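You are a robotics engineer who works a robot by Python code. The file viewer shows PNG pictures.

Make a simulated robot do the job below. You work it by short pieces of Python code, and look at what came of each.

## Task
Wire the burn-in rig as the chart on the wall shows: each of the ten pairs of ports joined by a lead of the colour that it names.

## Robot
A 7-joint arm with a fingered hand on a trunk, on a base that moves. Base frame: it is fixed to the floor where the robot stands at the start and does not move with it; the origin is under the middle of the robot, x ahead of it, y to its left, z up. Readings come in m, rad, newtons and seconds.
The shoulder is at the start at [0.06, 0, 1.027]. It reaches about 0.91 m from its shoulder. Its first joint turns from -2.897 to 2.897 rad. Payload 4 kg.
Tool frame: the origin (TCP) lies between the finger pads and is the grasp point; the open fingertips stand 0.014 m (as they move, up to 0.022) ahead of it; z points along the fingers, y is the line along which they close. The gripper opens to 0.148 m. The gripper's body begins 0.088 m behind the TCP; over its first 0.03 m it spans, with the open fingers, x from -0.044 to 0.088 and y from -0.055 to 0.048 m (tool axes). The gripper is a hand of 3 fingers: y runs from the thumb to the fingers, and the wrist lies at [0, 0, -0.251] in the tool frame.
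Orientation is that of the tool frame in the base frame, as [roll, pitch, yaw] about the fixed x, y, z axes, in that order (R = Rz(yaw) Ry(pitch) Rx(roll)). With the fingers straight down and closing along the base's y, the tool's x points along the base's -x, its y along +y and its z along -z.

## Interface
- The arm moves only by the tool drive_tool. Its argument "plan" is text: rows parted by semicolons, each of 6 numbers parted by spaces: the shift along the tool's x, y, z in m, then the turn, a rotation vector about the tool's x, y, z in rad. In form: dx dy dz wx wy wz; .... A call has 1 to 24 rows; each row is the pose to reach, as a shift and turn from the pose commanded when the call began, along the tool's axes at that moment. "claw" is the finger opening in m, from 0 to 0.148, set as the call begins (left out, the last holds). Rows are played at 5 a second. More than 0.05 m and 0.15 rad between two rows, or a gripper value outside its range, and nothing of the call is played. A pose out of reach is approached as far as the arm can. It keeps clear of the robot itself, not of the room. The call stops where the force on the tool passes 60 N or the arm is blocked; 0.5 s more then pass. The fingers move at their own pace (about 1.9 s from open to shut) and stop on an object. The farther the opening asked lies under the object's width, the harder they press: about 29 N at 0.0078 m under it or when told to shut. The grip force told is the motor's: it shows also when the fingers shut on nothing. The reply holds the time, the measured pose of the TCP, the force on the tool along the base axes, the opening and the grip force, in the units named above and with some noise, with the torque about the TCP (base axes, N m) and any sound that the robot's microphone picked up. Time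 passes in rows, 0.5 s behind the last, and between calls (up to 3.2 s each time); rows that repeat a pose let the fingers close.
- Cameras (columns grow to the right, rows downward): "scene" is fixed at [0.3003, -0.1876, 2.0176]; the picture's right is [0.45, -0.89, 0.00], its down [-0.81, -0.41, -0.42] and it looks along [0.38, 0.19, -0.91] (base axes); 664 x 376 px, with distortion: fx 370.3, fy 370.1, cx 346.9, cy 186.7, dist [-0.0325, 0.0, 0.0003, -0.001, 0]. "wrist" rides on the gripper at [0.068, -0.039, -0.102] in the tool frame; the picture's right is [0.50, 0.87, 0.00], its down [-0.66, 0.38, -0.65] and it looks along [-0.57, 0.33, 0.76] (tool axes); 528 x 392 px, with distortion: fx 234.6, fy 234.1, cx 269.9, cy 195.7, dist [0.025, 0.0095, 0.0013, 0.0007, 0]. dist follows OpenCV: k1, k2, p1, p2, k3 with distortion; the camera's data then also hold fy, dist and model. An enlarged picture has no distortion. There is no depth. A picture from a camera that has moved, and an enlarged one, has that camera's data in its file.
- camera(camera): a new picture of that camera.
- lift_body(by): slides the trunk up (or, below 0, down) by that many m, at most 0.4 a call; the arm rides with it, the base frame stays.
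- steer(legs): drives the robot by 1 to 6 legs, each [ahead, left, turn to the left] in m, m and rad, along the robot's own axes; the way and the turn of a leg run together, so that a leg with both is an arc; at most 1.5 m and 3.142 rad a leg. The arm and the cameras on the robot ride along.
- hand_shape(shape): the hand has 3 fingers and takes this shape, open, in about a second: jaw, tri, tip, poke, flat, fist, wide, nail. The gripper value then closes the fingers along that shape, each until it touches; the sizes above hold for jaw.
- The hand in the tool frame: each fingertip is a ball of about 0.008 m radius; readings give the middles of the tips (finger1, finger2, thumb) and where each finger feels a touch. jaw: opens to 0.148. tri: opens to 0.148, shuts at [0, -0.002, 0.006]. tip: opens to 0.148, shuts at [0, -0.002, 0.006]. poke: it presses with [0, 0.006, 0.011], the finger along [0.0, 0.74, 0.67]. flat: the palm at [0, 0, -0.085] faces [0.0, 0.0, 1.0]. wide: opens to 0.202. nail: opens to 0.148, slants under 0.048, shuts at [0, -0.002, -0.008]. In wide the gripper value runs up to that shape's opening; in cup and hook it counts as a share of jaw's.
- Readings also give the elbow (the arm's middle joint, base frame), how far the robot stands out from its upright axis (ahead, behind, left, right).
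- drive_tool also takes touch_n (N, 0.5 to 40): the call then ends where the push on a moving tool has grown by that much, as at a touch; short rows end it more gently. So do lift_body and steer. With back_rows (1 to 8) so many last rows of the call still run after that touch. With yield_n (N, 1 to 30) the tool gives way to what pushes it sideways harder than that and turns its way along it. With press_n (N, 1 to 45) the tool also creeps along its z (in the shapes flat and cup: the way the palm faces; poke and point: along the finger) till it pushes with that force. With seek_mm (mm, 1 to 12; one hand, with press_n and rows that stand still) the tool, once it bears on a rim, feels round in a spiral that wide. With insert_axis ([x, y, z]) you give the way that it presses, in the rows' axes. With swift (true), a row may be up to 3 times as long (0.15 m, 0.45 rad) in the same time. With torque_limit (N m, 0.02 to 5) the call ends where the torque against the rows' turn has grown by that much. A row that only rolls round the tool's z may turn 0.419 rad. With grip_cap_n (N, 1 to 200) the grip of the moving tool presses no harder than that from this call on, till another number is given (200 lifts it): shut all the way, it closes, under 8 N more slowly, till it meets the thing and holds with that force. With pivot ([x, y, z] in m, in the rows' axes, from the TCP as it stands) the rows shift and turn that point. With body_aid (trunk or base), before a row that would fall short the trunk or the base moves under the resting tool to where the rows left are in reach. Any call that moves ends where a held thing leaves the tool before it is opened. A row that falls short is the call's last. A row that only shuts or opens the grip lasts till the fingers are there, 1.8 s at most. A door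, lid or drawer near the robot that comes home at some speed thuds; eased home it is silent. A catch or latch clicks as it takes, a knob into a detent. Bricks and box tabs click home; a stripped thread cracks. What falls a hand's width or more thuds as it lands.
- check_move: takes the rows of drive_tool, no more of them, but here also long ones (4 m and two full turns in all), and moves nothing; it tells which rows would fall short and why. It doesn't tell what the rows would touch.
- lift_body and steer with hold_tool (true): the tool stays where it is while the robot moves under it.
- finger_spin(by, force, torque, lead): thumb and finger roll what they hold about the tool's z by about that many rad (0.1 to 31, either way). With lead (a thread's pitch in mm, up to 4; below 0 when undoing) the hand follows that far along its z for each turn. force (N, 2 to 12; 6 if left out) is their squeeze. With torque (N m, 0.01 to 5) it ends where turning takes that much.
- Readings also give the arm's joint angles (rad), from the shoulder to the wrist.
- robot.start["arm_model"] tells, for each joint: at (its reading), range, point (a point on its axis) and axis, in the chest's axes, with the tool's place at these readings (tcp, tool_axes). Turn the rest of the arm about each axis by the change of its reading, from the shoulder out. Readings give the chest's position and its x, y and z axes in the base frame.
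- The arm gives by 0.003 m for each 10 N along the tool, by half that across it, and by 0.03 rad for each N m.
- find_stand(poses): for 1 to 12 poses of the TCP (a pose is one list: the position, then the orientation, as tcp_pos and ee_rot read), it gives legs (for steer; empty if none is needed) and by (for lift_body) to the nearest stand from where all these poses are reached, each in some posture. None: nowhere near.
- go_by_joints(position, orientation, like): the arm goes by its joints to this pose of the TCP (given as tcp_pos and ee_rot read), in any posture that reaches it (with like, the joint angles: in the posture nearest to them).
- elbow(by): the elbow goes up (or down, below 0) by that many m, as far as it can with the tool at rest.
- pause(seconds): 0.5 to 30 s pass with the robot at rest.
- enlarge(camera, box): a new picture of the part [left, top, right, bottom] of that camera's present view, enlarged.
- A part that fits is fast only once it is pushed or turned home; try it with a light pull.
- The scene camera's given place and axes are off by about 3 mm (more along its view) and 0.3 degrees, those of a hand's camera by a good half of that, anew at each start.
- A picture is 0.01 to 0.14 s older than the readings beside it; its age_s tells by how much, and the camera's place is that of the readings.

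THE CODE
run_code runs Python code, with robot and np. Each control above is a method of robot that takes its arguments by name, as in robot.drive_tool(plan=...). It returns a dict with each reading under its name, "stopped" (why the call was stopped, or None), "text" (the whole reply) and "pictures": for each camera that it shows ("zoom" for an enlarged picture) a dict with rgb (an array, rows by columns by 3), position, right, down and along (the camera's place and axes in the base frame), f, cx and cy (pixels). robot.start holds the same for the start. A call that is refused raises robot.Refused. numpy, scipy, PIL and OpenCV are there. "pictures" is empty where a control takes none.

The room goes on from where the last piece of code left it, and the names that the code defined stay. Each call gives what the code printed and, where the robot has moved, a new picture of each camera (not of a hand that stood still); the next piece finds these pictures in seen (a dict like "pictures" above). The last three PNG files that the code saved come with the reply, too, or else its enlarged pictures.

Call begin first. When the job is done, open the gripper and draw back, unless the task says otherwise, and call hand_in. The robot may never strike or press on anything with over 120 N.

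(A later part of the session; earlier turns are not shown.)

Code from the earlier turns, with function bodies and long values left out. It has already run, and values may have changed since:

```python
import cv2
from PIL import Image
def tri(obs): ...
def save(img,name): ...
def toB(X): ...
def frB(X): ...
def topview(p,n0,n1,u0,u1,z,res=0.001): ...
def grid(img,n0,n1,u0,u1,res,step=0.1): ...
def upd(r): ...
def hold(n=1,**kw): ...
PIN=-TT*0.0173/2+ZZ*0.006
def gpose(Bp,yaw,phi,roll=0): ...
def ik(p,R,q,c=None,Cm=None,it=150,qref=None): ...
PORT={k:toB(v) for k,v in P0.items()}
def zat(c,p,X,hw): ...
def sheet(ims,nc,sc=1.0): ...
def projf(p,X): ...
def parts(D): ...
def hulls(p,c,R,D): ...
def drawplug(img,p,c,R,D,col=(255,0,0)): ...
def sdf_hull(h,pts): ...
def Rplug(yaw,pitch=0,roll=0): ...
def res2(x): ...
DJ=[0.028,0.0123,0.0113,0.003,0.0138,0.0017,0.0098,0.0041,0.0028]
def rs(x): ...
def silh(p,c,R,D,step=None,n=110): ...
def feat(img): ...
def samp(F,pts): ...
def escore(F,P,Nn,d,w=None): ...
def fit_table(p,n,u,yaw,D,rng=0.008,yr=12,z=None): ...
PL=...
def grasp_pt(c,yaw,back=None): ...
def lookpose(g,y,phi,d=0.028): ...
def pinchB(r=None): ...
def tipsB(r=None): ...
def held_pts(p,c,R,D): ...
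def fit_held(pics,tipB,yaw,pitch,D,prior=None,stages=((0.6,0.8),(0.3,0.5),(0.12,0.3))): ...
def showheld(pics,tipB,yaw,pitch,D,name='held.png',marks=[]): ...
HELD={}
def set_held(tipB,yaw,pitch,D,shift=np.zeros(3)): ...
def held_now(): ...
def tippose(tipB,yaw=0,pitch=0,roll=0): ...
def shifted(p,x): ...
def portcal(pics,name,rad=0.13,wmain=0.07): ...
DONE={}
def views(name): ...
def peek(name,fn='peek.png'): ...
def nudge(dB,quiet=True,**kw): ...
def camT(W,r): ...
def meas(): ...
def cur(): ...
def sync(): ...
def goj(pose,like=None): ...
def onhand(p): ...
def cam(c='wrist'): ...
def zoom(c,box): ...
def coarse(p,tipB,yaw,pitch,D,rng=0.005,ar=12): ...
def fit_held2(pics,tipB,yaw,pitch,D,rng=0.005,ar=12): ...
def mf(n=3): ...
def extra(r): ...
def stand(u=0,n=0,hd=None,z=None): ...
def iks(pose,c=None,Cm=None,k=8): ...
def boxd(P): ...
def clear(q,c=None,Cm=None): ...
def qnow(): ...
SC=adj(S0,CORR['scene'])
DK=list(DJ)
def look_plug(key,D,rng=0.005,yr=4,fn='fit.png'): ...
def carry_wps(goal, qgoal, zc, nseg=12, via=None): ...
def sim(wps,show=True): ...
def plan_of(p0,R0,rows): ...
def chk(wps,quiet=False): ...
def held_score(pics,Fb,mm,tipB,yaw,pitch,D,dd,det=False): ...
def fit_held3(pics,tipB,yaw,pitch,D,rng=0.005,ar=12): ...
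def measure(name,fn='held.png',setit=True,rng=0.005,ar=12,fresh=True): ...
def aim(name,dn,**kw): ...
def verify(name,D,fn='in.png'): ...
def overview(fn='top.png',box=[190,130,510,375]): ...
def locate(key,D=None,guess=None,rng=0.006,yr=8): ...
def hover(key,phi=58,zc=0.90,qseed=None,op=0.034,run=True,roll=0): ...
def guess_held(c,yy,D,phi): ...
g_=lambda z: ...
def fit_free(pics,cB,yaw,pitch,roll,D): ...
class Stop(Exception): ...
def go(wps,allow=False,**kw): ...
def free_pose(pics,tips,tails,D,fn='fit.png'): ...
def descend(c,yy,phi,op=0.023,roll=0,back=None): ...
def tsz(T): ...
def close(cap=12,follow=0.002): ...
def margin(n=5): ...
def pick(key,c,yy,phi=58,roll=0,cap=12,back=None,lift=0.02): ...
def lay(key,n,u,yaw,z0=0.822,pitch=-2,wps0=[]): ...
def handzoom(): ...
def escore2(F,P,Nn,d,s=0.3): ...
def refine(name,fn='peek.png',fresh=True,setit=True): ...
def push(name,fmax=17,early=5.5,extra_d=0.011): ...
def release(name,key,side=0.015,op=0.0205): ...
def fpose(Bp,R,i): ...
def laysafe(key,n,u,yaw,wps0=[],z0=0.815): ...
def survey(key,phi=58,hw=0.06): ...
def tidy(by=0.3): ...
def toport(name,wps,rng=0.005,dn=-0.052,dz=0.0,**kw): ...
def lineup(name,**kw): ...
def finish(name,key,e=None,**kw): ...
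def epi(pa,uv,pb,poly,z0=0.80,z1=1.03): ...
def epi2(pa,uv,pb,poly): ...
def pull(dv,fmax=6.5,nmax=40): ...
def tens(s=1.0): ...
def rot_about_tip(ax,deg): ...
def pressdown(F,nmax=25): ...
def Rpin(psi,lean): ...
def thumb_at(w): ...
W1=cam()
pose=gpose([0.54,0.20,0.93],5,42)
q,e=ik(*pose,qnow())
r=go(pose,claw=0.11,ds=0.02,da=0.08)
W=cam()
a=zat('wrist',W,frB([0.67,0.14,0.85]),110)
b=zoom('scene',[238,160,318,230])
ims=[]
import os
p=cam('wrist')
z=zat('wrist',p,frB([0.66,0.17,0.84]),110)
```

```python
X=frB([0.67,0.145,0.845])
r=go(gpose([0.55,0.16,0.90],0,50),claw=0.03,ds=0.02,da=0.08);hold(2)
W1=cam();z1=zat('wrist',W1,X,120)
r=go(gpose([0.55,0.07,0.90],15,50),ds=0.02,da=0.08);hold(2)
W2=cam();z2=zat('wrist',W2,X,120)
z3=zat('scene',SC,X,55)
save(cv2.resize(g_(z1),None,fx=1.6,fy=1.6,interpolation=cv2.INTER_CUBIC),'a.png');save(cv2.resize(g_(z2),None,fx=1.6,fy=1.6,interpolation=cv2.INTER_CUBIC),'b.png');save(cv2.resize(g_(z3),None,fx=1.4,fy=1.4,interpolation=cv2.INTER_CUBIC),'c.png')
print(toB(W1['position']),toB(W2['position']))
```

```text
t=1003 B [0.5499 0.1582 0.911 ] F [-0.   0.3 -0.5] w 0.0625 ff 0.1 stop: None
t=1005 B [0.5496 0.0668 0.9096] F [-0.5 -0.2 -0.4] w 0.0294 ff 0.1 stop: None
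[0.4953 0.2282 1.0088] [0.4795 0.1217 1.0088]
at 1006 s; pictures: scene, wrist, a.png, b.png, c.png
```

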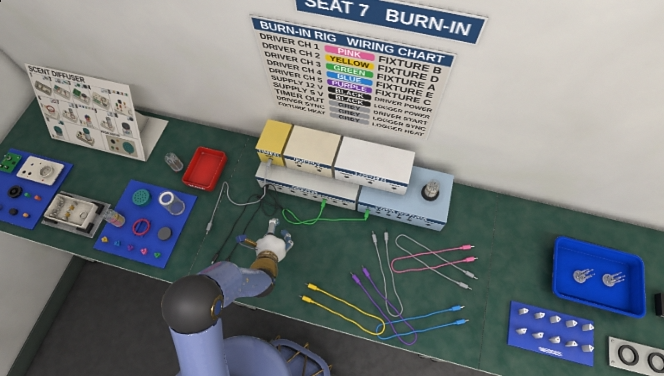

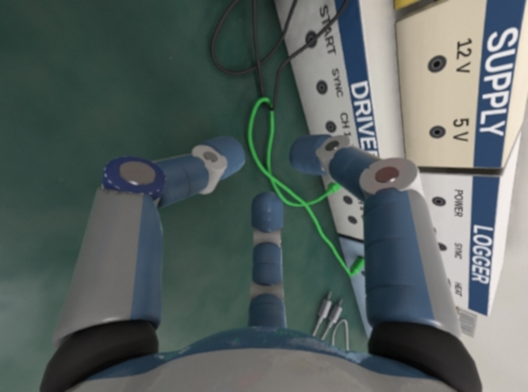

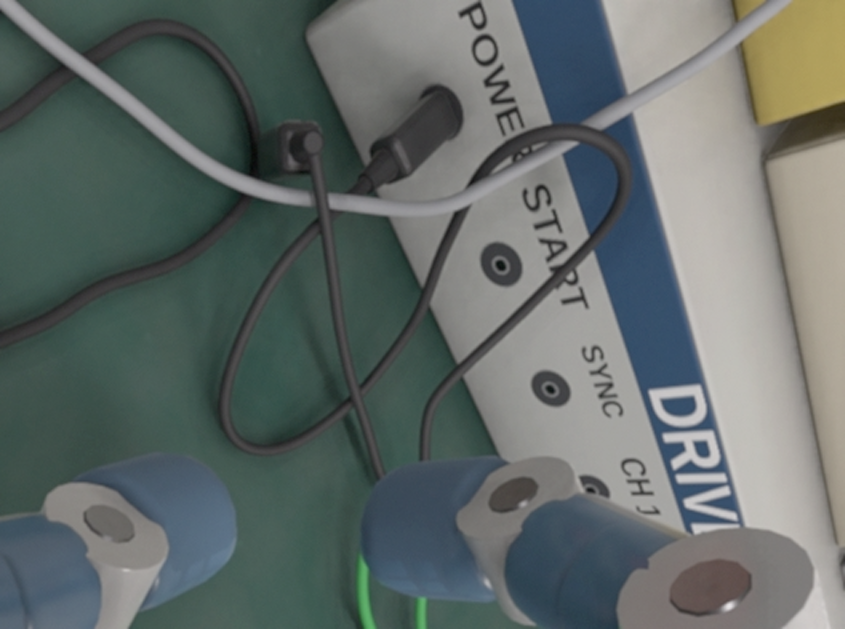

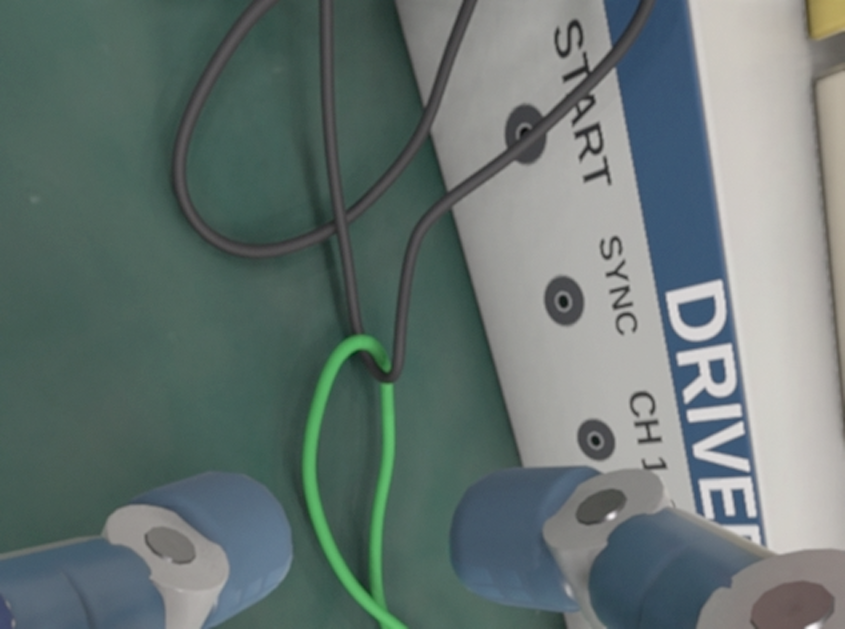

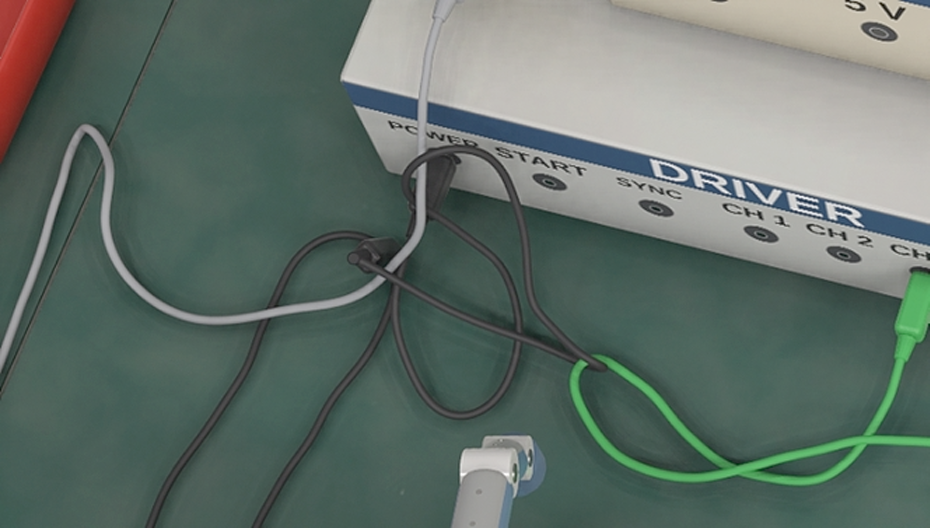

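```python
def tri_poly(pa,A,pb,Bq):
    A=np.array(A,float);Bq=np.array(Bq,float)
    # dense second polyline, ordered DP match
    t=np.r_[0,np.cumsum(np.linalg.norm(np.diff(Bq,axis=0),axis=1))];s=np.linspace(0,t[-1],200)
    Bd=np.c_[np.interp(s,t,Bq[:,0]),np.interp(s,t,Bq[:,1])]
    C=np.zeros((len(A),200));X=np.zeros((len(A),200,3))
    for i,a in enumerate(A):
        for j,b in enumerate(Bd):
            x,e=tri([(pa,a),(pb,b)]);X[i,j]=toB(x);C[i,j]=max(e)+(0.02 if not 0.799<X[i,j,2]<0.96 else 0)
    Dm=C.copy();Bk=np.zeros(C.shape,int)
    for i in range(1,len(A)):
        for j in range(200):
            c=Dm[i-1,:j+1]+0.03*np.linalg.norm(X[i-1,:j+1]-X[i,j],axis=1);k=int(np.argmin(c));Dm[i,j]+=c[k];Bk[i,j]=k
    j=int(np.argmin(Dm[-1]));out=[]
    for i in range(len(A)-1,-1,-1): out.append(np.r_[X[i,j],C[i,j]]);j=Bk[i,j]
    return np.array(out[::-1])
A=np.array([(370,180),(320,220),(265,285),(230,370),(225,415),(265,448),(340,410),(400,350),(430,290),(460,205),(490,165),(545,135),(600,140),(625,175),(610,220),(555,280),(470,360),(432,410),(425,455)])/1.6
Bq=np.array([(415,222),(412,230),(395,290),(398,345),(425,400),(465,414),(500,390),(518,335),(505,270),(470,235),(430,212),(408,185),(420,160),(460,148),(495,165),(518,205),(530,290),(555,330),(598,365)])/1.4
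print(np.round(tri_poly(z1,A,z3,Bq),3))
print(np.round(tri_poly(z1,np.array([(310,145),(322,210),(335,310),(355,390),(380,475)])/1.6,z3,np.array([(352,256),(390,278),(460,315),(520,337),(580,360)])/1.4),3))
print(np.round(tri_poly(z1,np.array([(780,5),(700,65),(610,115),(530,160),(460,200),(400,210),(320,200),(240,182),(160,130),(80,65),(10,5)])/1.6,z3,np.array([(440,10),(428,70),(422,140),(420,215),(400,260),(350,298),(265,314),(200,320),(140,295),(110,240)])/1.4),3))
```

```text
[[0.686 0.177 0.832 0.   ]
 [0.669 0.177 0.826 0.   ]
 [0.647 0.173 0.819 0.   ]
 [0.629 0.16  0.809 0.   ]
 [0.622 0.151 0.804 0.   ]
 [0.63  0.132 0.799 0.   ]
 [0.656 0.126 0.808 0.   ]
 [0.674 0.133 0.825 0.   ]
 [0.682 0.145 0.839 0.   ]
 [0.684 0.164 0.858 0.   ]
 [0.687 0.17  0.869 0.   ]
 [0.698 0.168 0.878 0.   ]
 [0.692 0.164 0.894 0.001]
 [0.695 0.154 0.896 0.   ]
 [0.702 0.142 0.885 0.   ]
 [0.698 0.132 0.867 0.   ]
 [0.678 0.123 0.844 0.   ]
 [0.666 0.115 0.834 0.   ]
 [0.657 0.105 0.831 0.   ]]
[[0.665 0.195 0.839 0.001]
 [0.661 0.181 0.837 0.   ]
 [0.657 0.157 0.827 0.   ]
 [0.655 0.133 0.82  0.   ]
 [0.654 0.101 0.812 0.   ]]
[[0.732 0.166 0.921 0.   ]
 [0.715 0.165 0.909 0.   ]
 [0.703 0.166 0.893 0.   ]
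 [0.691 0.166 0.877 0.   ]
 [0.681 0.166 0.861 0.   ]
 [0.673 0.171 0.849 0.   ]
 [0.675 0.18  0.824 0.   ]
 [0.643 0.199 0.835 0.   ]
 [0.642 0.217 0.82  0.   ]
 [0.636 0.236 0.816 0.   ]
 [0.632 0.252 0.811 0.   ]]
at 1006 s; pictures: none, as the robot has not moved
```

```python
X=frB([0.675,0.195,0.822])
r=go(gpose([0.58,0.17,0.92],0,45),ds=0.02,da=0.08);hold(2)
W1=cam();y1=zat('wrist',W1,X,55)
r=go(gpose([0.63,0.26,0.92],-15,35),ds=0.02,da=0.08);hold(2)
W2=cam();y2=zat('wrist',W2,X,55)
y3=zat('scene',SC,X,30)
save(sheet([g_(y1),g_(y2)],2),'a.png');save(g_(y3),'c.png')
print(toB(W1['position']),toB(W2['position']),np.round(qnow(),2))
```

```text
t=1007 B [0.5807 0.1683 0.9311] F [ 0.4 -0.7  0.7] w 0.0296 ff 0.0 stop: None
t=1009 B [0.6328 0.2557 0.9295] F [ 1.1  0.4 -0.1] w 0.0296 ff 0.0 stop: None
[0.535  0.2382 1.0332] [0.6238 0.3323 1.0393] [-1.47  1.16 -1.12  1.5   0.87  0.61  1.4 ]
at 1010 s; pictures: scene, wrist, a.png, c.png
```

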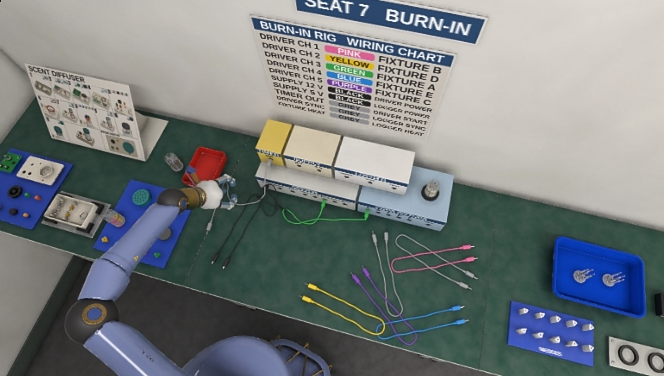

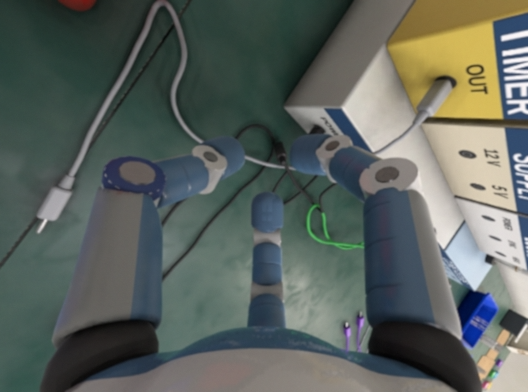

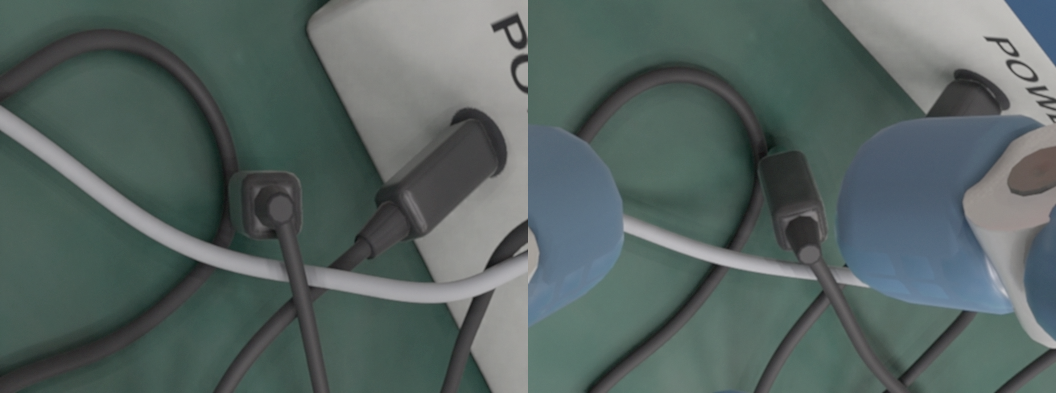

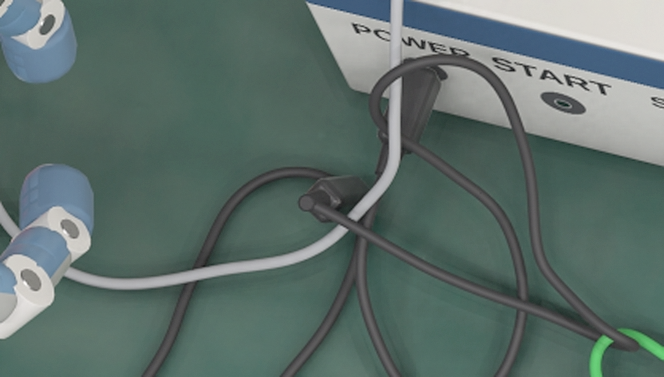

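```python
tl,e=tri([(y1,(279,209)),(y2,(278,252)),(y3,(305,203))]);print('boot end',toB(tl),e)
tp,e=tri([(y1,(250,199)),(y2,(243,142))]);print('tip',toB(tp),e)
d=toB(tp-tl);y0=np.degrees(np.arctan2(d[1],d[0]));p0_=np.degrees(np.arcsin(d[2]/np.linalg.norm(d)));print(np.linalg.norm(d),y0,p0_)
cB=toB(tl)+d/np.linalg.norm(d)*(0.0098+0.014)
rs_=[fit_free([y1,y2,y3],cB,y0,p0_,ro,DK) for ro in(-30,0,30)]
for x in rs_:print(x[0],np.round(x[1:],2))
x=max(rs_,key=lambda v:v[4]);KP=x
save(sheet([drawplug(g_(p),p,frB(x[0]),Rplug(*x[1:4]),DK) for p in (y1,y2)],2),'a.png')
print(np.round([toB(Rplug(*x[1:4])[:,i]) for i in range(3)],3))
G=tri_poly(y1,[(10,110),(80,175),(160,235),(230,262),(295,275),(380,289),(450,292),(520,272)],y3,[(30,250),(90,282),(180,280),(280,262),(340,232),(385,185),(396,130),(396,60)])
print(np.round(G,3))
```

```text
boot end [0.6641 0.1946 0.8385] [0.0009410615050266661, 0.0005310387256984236, 0.0005765919995905042]
tip [0.6889 0.1909 0.7937] [0.001066312616650696, 0.0010663126166505779]
0.05136563207327328 -8.447438380278298 -60.83913433104729
[0.6755 0.1926 0.8171] [ -8.97 -61.99 -75.57   1.37]
[0.6754 0.1926 0.8175] [-18.03 -61.31  15.35   1.45]
[0.675  0.1927 0.8188] [-13.09 -62.63  22.7    1.36]
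[[ 0.456 -0.149 -0.877]
 [ 0.519  0.845  0.127]
 [ 0.723 -0.514  0.463]]
[[0.607 0.234 0.886 0.   ]
 [0.602 0.226 0.901 0.   ]
 [0.654 0.2   0.814 0.   ]
 [0.661 0.189 0.82  0.   ]
 [0.668 0.181 0.828 0.   ]
 [0.674 0.171 0.842 0.   ]
 [0.676 0.166 0.858 0.   ]
 [0.684 0.164 0.87  0.   ]]
at 1010 s; pictures: a.png
```

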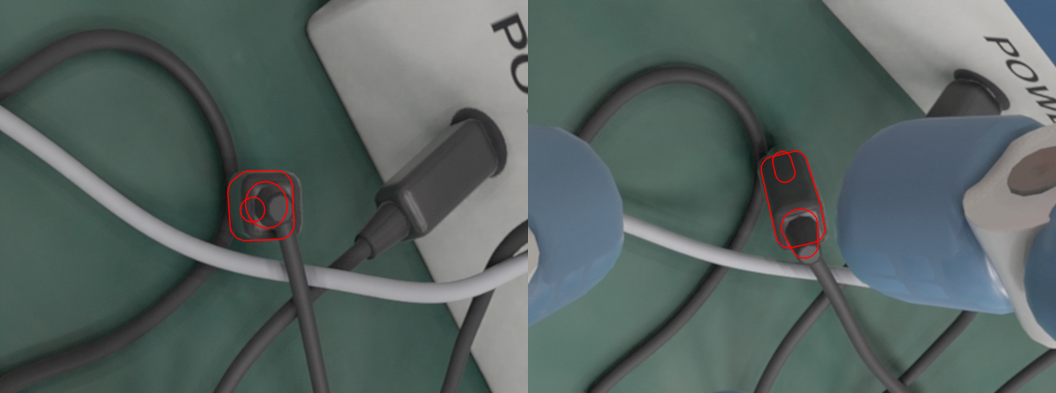

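```python
def seatpose(name,D,off=(0,0,0),pitch=0):
    guess_held(None,0,D,58);P=tippose(PORT[name]+[D[4],0,0]+np.array(off),0,pitch);HELD.clear();return P
P1=seatpose('OUT',DJ,(-0.04,0.0,0.05),-3);P2=seatpose('OUT',DJ,(-0.004,0,0.02),-3)
wps=[gpose([0.62,0.22,0.98],-5,45),P1,P2]
print(sim(wps),chk(wps))
r=go(wps[:2],claw=0.03,ds=0.02,da=0.08);tidy();r=go(P2,claw=0.025,ds=0.008)
hold(2);verify('OUT',DJ);print(toB(cur()[0]+cur()[1]@PIN),tipsB())
```

```text
[0.62 0.22 0.98] yaw -5 pitch -45 [-1.5   0.84 -1.01  1.83  0.88  0.2   1.03] 0.0 0.189
[0.718 0.166 0.978] yaw -0 pitch -29 [-0.86  0.75 -0.35  1.77  0.59 -0.37  0.89] 0.0 0.119
[0.754 0.166 0.948] yaw -0 pitch -29 [-0.79  0.88 -0.32  1.61  0.59 -0.35  0.89] 0.0 0.075
every row is in reach
0.075 True
t=1012 B [0.7168 0.1653 0.9874] F [-0.7 -0.3  0.3] w 0.0296 ff 0.1 stop: None
elbow [0.278 0.11  1.346] [-0.75  0.73 -0.21  1.78  0.67 -0.42  0.74] None ['out of reach, approached as far as the arm can: row 1'] tcp-cmd [-0.2 -1.5 -1.4]
t=1015 B [0.7525 0.1648 0.9576] F [ 0.   0.7 -0.7] w 0.0248 ff 0.0 stop: None
[0.7542 0.1663 0.9483] [[0.7681 0.1646 0.9721]
 [0.7524 0.147  0.9451]
 [0.7528 0.1839 0.9453]]
at 1016 s; pictures: scene, wrist, in.png
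```

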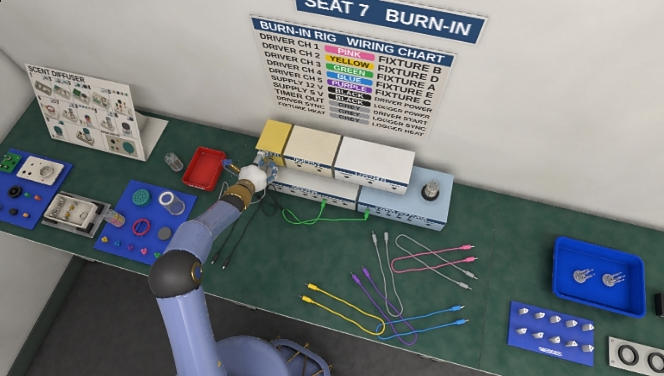

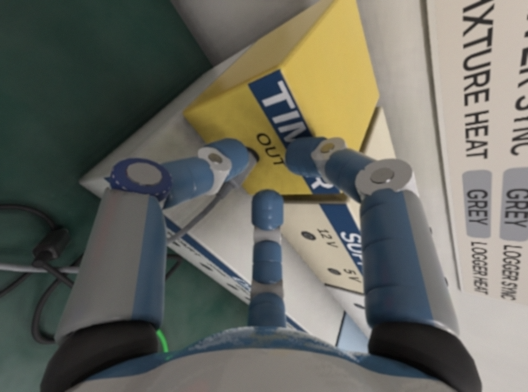

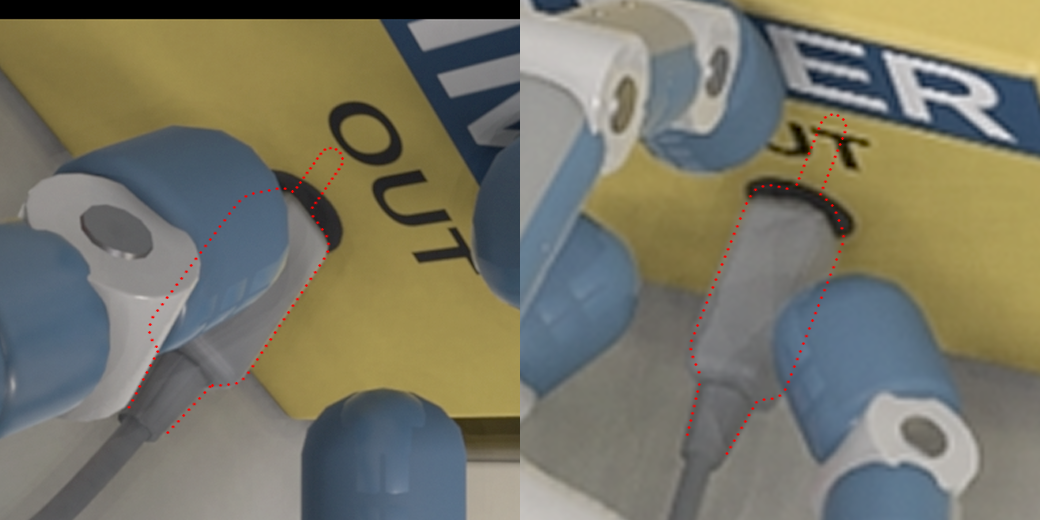

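```python
r=go(seatpose('OUT',DJ,(-0.002,0,0.003),-3),ds=0.004,touch_n=3,claw=0.021);hold(2)
r=go(seatpose('OUT',DJ,(-0.001,0,0.0),-3),ds=0.002,claw=0.018);f,r=mf(3);print(f,tsz(r.get('touch')))
r=close(15,follow=0.002);guess_held(None,0,DJ,58);m=margin(3)
verify('OUT',DJ)
```

```text
t=1017 B [0.7557 0.1657 0.9418] F [-0.5 -0.6  0.3] w 0.0206 ff 0.1 stop: None
t=1019 B [0.7562 0.165  0.9371] F [-2.3  1.4 -0.1] w 0.0186 ff 4.6 stop: None
[-1.8082  0.582   0.8   ] [None, [-9.4, 5.7, 5.1], [-6.2, -6.7, 5.6]]
closed: w 0.0142 ff 7.4 F [-0.5  0.6  0.1] tips [[5.7, -0.2, 1.0], [-4.9, 12.7, 4.2], [-6.8, -11.6, 4.7]] touch [None, [-6.0, 5.3, 4.6], [-6.7, -5.8, 4.9]]
touch [None, [-6.2, 5.0, 4.7], [-7.0, -5.9, 5.4]] w 0.0142
at 1024 s; pictures: scene, wrist, in.png
```

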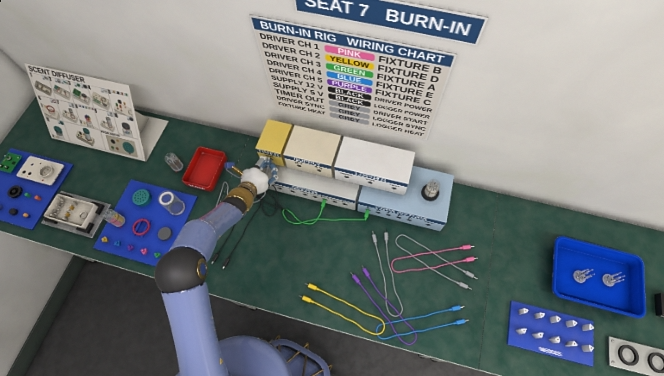

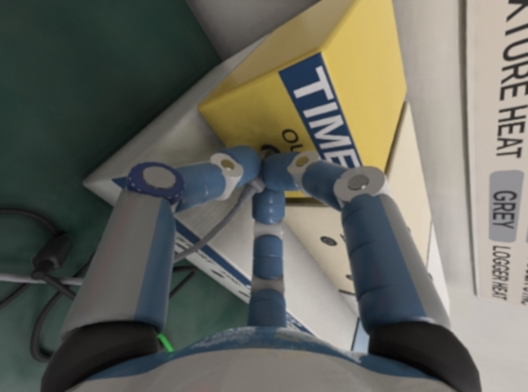

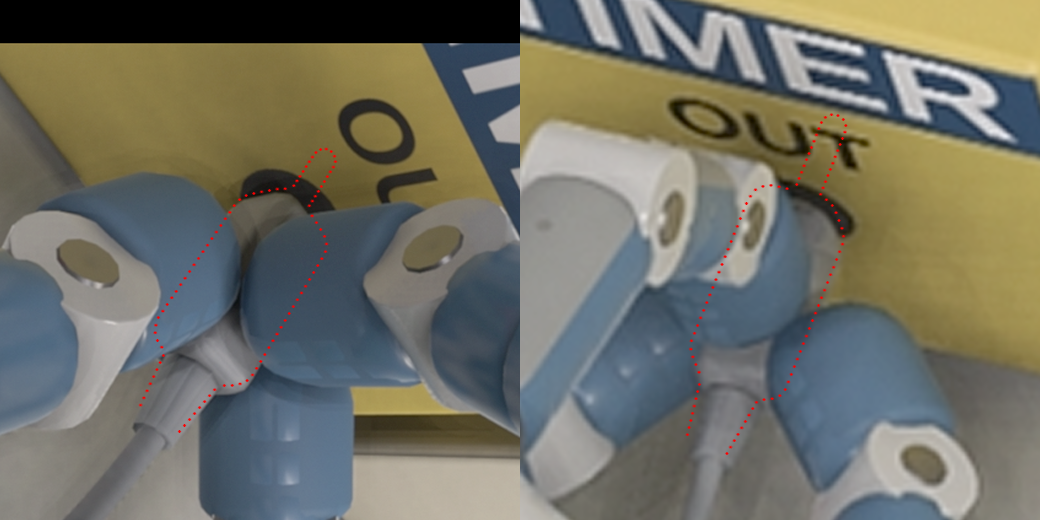

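```python
r=hold(3,claw=0.0205);r=nudge([0.0005,-0.0003,-0.002]);f,r=mf(3);print(f,tsz(r.get('touch')),r['width'])
r=close(15,follow=0.001);m=margin(3);print(mf(3)[0])
verify('OUT',DJ)
```

```text
[0.0217 0.1488 0.13  ] None 0.0198
closed: w 0.0108 ff 14.9 F [2.  0.7 3.2] tips [[7.7, 0.4, 5.2], [-5.6, 10.4, 5.4], [-6.4, -11.8, 4.5]] touch [[3.3, 2.1, 12.1], [-5.4, 5.3, 4.9], [-5.5, -7.5, 4.8]]
margin 4.8 mm top ahead 10.9 touch [[3.4, 2.3, 12.4], [-5.0, 5.0, 4.8], [-6.6, -6.2, 4.7]] top tip [7.7 0.4 5.2] w 0.0108 ff 14.8
[2.2022 0.5404 2.6   ]
at 1033 s; pictures: scene, wrist, in.png
```

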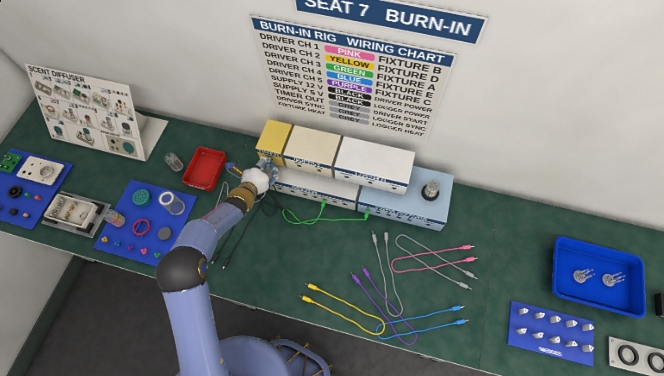

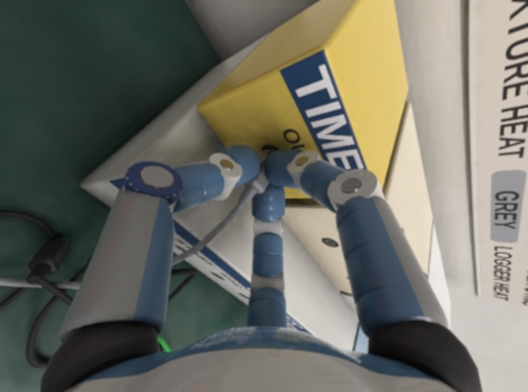

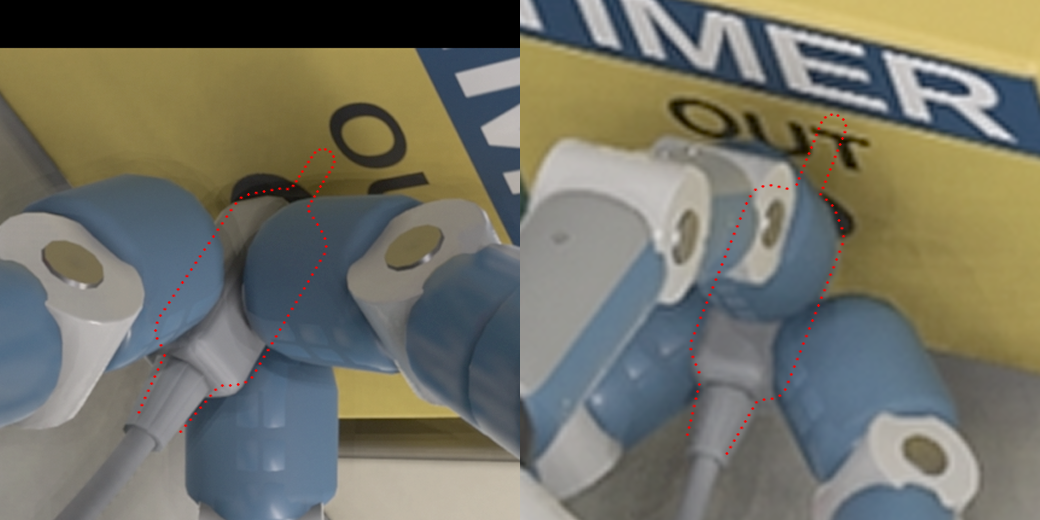

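```python
def unplug(name,fmax=20):
    log=[];peak=0
    for i in range(14):
        r1=nudge([-0.0015,0,0],ds=0.001,tol=0.02);f,r=mf(2);log.append('%.1f/%.1f/%.1f(%.0f)'%(f[0],f[1],f[2],r['finger_force']))
        peak=max(peak,f[0])
        if any('pop' in l for l in extra(r1)+extra(r)) or (peak>4 and f[0]<1.5) or f[0]>fmax: break
    print(' '.join(log));return f
nudge([0,0,0.0005]);f=unplug('OUT')
if f[0]<3:
    DONE.pop('OUT');r=nudge([-0.022,0,0],ds=0.003,touch_n=4);m=margin(3)
    res=measure('OUT',rng=0.007)
```

```text
>> ['heard: pop']
4.5/0.7/2.2(16) 6.5/0.5/1.8(15) 9.1/0.9/2.8(15) 8.9/0.7/1.9(15) 2.7/0.4/2.9(16) 2.8/-0.1/3.1(15) 0.6/-0.5/3.2(15)
margin 5.5 mm top ahead 5.0 touch [[0.1, -0.4, 7.0], [-6.6, 5.3, 5.1], [-7.7, -7.3, 4.9]] top tip [6.  0.4 5.5] w 0.0112 ff 10.1
wrist shift [-0.55 -0.42 -0.44] ['OUT'] scene shift [ 0.48 -0.38  0.56] ['12V', 'OUT', 'START']
tip-port mm [-21.16   0.75  -4.69] yaw 0.2 pitch -6.0 [0.38 0.38 0.63 0.17] moved in hand [-1.41  1.47  0.25]
held: tip(t,s,z) [ 5.0434 -0.9708 37.3943] ax [ 0.3983 -0.0035  0.9172] phi 66.5
at 1050 s; pictures: scene, wrist, held.png
```

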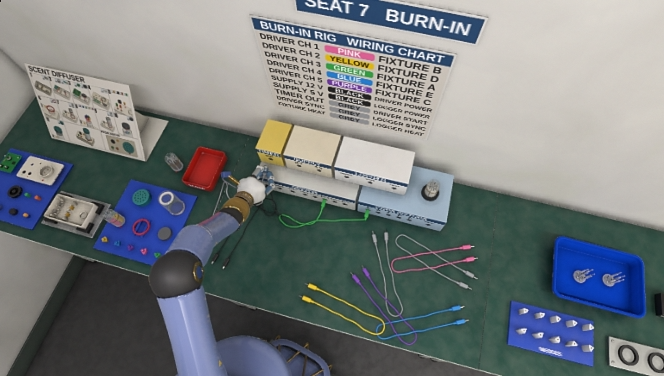

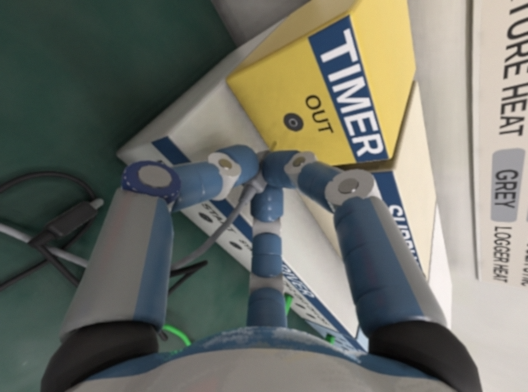

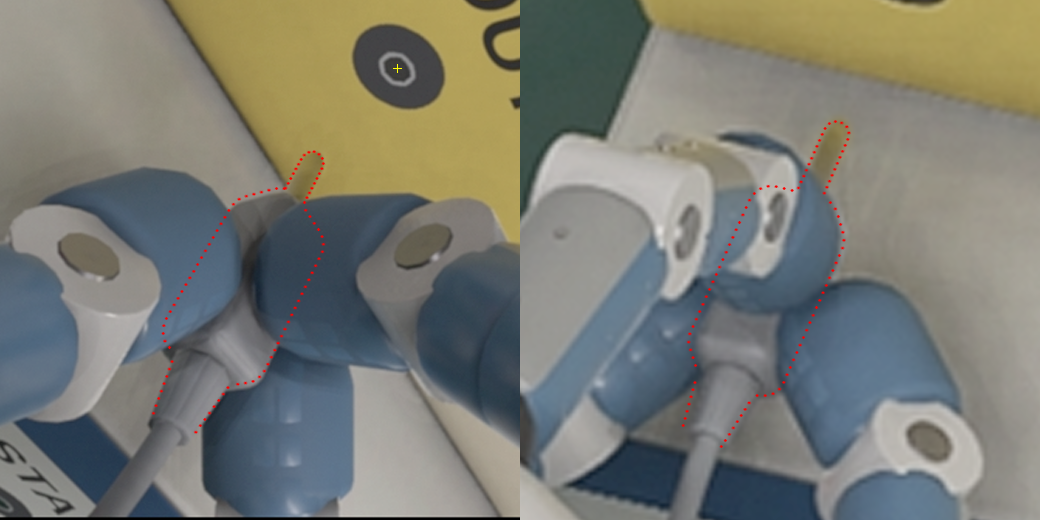

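```python
def tangle(X=[0.62,0.14,0.81],hw=70,fn='c.png'):
    z=zat('scene',SC,frB(X),hw);save(cv2.resize(g_(z),None,fx=1.4,fy=1.4,interpolation=cv2.INTER_CUBIC),fn);return z
m=margin(2)
wps=[tippose([0.73,0.16,0.935],-8,-4),tippose([0.66,0.13,0.925],-25,-4),tippose([0.60,0.09,0.89],-45,-4)]
print(sim(wps),chk(wps))
r=go(wps,ds=0.006,da=0.04,touch_n=2.5);m=margin(2);z=tangle()
```

```text
margin 5.6 mm top ahead 4.7 touch [[-0.4, 0.3, 7.1], [-6.9, 5.1, 5.0], [-7.9, -7.1, 5.0]] top tip [6.  0.4 5.5] w 0.0111 ff 10.1
[0.696 0.164 0.937] yaw -8 pitch -4 [-0.85  0.82 -0.22  1.8   0.91 -0.59  0.71] 0.0 0.114
[0.629 0.144 0.927] yaw -25 pitch -4 [-1.    0.81 -0.24  1.88  1.4  -0.77  0.57] 0.0 0.138
[0.575 0.114 0.892] yaw -45 pitch -4 [-1.01  0.91 -0.17  1.8   1.79 -0.99  0.53] 0.0 0.103
every row is in reach
0.103 True
t=1059 B [0.5743 0.1132 0.9036] F [ 0.3 -0.6 -0.2] w 0.0116 ff 10.9 stop: None
margin 4.5 mm top ahead 3.7 touch [[-0.7, -0.0, 6.6], [-6.2, 5.3, 5.3], [-6.4, -7.6, 4.8]] top tip [4.7 0.6 5.1] w 0.0116 ff 10.3
at 1060 s; pictures: scene, wrist, c.png
```

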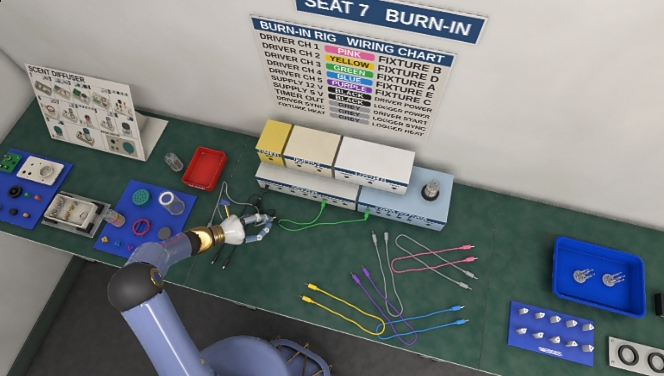

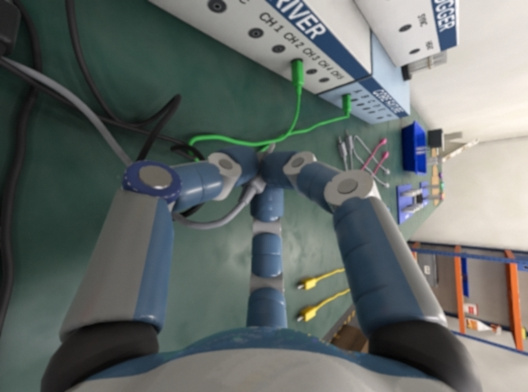

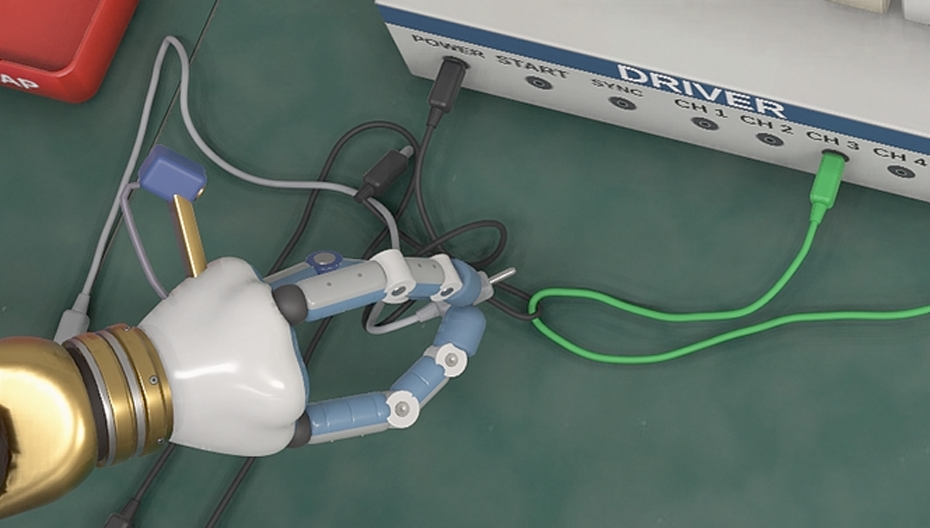

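```python
wps=[tippose([0.56,0.06,0.85],-60,-4),tippose([0.51,0.02,0.828],-80,-4)]
print(sim(wps),chk(wps))
r=go(wps,ds=0.006,da=0.04,touch_n=2.5);m=margin(2);z=tangle()
```

```text
[0.542 0.089 0.852] yaw -60 pitch -4 [-0.95  1.04 -0.08  1.68  1.97 -1.15  0.57] 0.0 0.063
[0.503 0.054 0.83 ] yaw -80 pitch -4 [-0.84  1.12 -0.01  1.55  2.18 -1.32  0.61] 0.0 0.041
every row is in reach
0.041 True
t=1065 B [0.5034 0.0544 0.8403] F [-0.5  0.4  0. ] w 0.0114 ff 10.3 stop: None
margin 4.0 mm top ahead 3.3 touch [[-1.4, -0.5, 6.3], [-5.5, 4.3, 4.8], [-7.2, -7.5, 4.9]] top tip [4.  0.2 4.3] w 0.0114 ff 10.2
at 1066 s; pictures: scene, wrist, c.png
```

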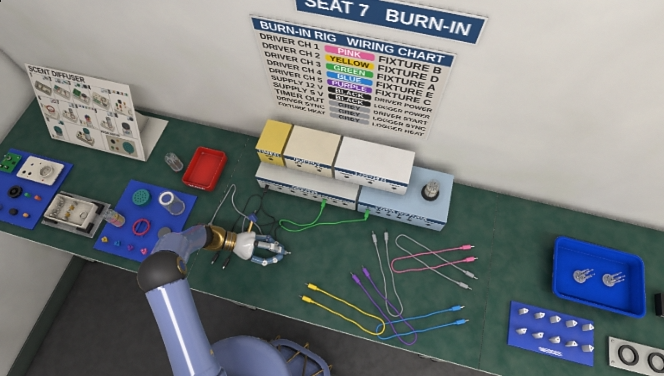

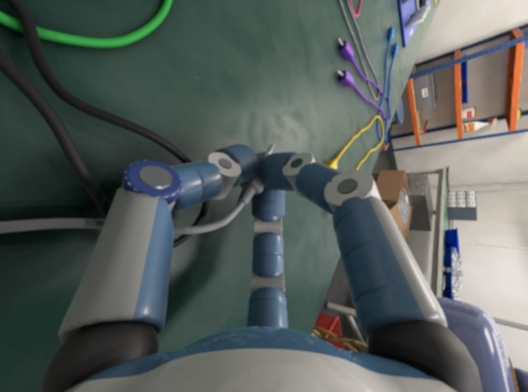

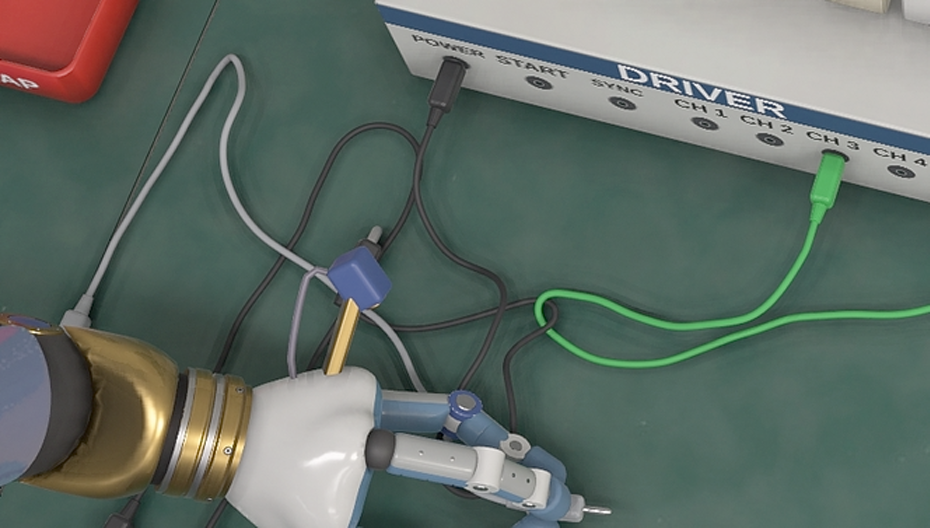

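```python
wps=[tippose([0.45,0.01,0.824],-90,-4),tippose([0.385,0.01,0.822],-100,-4)]
print(sim(wps),chk(wps))
r=go(wps,ds=0.006,da=0.04,touch_n=2.5);m=margin(2);z=tangle([0.55,0.12,0.81],75)
```

```text
[0.449 0.044 0.826] yaw -90 pitch -4 [-0.82  1.11  0.02  1.62  2.3  -1.37  0.72] 0.0 0.037
[0.39  0.044 0.824] yaw -100 pitch -4 [-0.74  1.09  0.14  1.7   2.38 -1.43  0.88] 0.0 0.035
every row is in reach
0.035 True
t=1071 B [0.3902 0.0434 0.8343] F [0.1 0.1 0. ] w 0.0114 ff 10.0 stop: None
margin 2.7 mm top ahead 2.7 touch [[-2.7, 0.5, 6.0], [-5.5, 4.5, 4.6], [-7.0, -8.0, 4.6]] top tip [ 2.9 -0.   2.9] w 0.0114 ff 10.3
at 1072 s; pictures: scene, wrist, c.png
```

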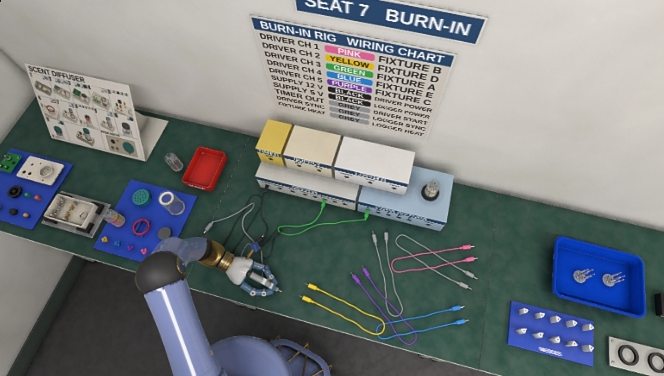

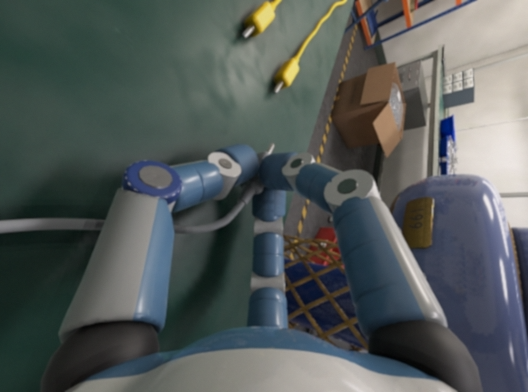

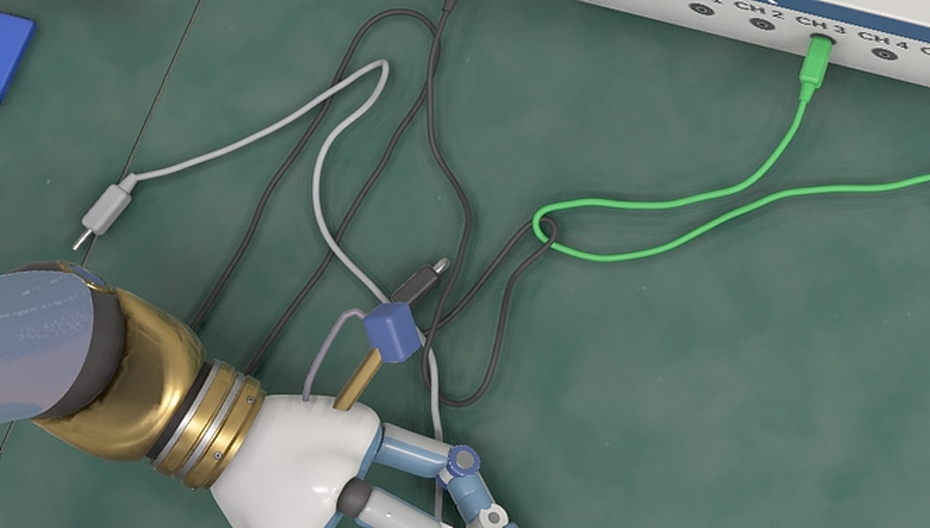

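```python
try:
    r=go(tippose([0.39,0.008,0.813],-98,-4),ds=0.004,touch_n=2.5)
    for z in np.arange(0.812,0.802,-0.001):
        f,r=mf(2)
        if f[2]>1.2: break
        go(tippose([0.39,0.008,z],-98,-4),quiet=True)
    print('laid at',z,f)
except Stop as e: print('stop',e)
hold(1,claw=0.019);hold(2);HELD.clear();PL['g1b']=(0.394,0.036,-98)
r=nudge([0,0,0.02],ds=0.004,touch_n=2);r=nudge([0,0,0.03],ds=0.01,claw=0.034);hold(1)
W=cam();save(W['rgb'],'w.png')
```

```text
t=1073 B [0.3933 0.0414 0.8257] F [-0.5  0.2  0.7] w 0.0114 ff 10.5 stop: None
laid at 0.804 [-0.2654 -0.1886  1.27  ]
at 1087 s; pictures: scene, wrist, w.png
```

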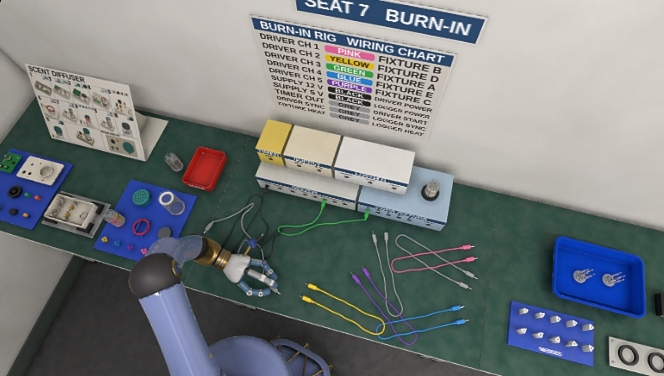

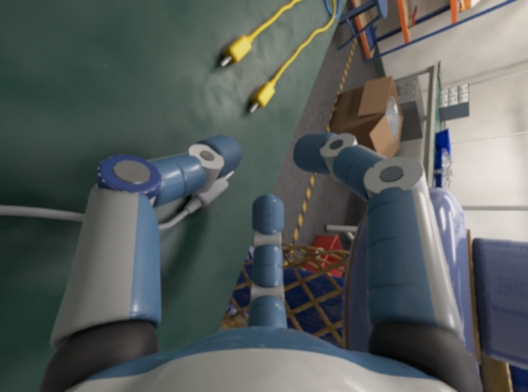

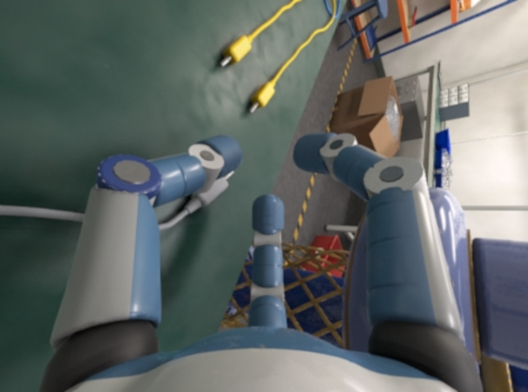

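```python
wps=[gpose([0.42,0.02,0.93],-80,55),gpose([0.50,-0.05,0.96],-30,50),gpose([0.52,-0.12,0.96],20,45)]
print(sim(wps),chk(wps));r=go(wps,ds=0.03,da=0.1)
def lefttop(n0=0.32,n1=0.74,u0=-0.12,u1=0.40,res=0.0005,fn='top.png'):
    cs=projf(SC,np.array([frB([n,u,0.8]) for n in(n0,n1) for u in(u0,u1)]))
    box=[max(0,cs[:,0].min()-8),max(0,cs[:,1].min()-8),min(664,cs[:,0].max()+8),min(375,cs[:,1].max()+8)]
    z=zoom('scene',[int(b) for b in box]);save(grid((255*(topview(z,n0,n1,u0,u1,0.803,res)/255.)**0.8).astype(np.uint8),n0,n1,u0,u1,res,0.05),fn)
lefttop();z=tangle([0.53,0.12,0.805],40)
```

```text
[0.42 0.02 0.93] yaw -80 pitch -35 [-0.82  0.65  0.02  2.06  2.21 -1.2   0.63] 0.0 0.153
[ 0.5  -0.05  0.96] yaw -30 pitch -40 [-0.56  0.32 -0.16  2.48  0.98 -0.61  0.71] 0.0 0.19
[ 0.52 -0.12  0.96] yaw 20 pitch -45 [ 0.45  0.38  0.16  2.28 -1.45 -0.52  1.76] 0.0 0.197
every row is in reach
0.153 True
t=1092 B [ 0.5222 -0.1208  0.9695] F [-0.3  0.2  0.8] w 0.034 ff 0.1 stop: None
at 1092 s; pictures: scene, wrist, top.png, c.png
```

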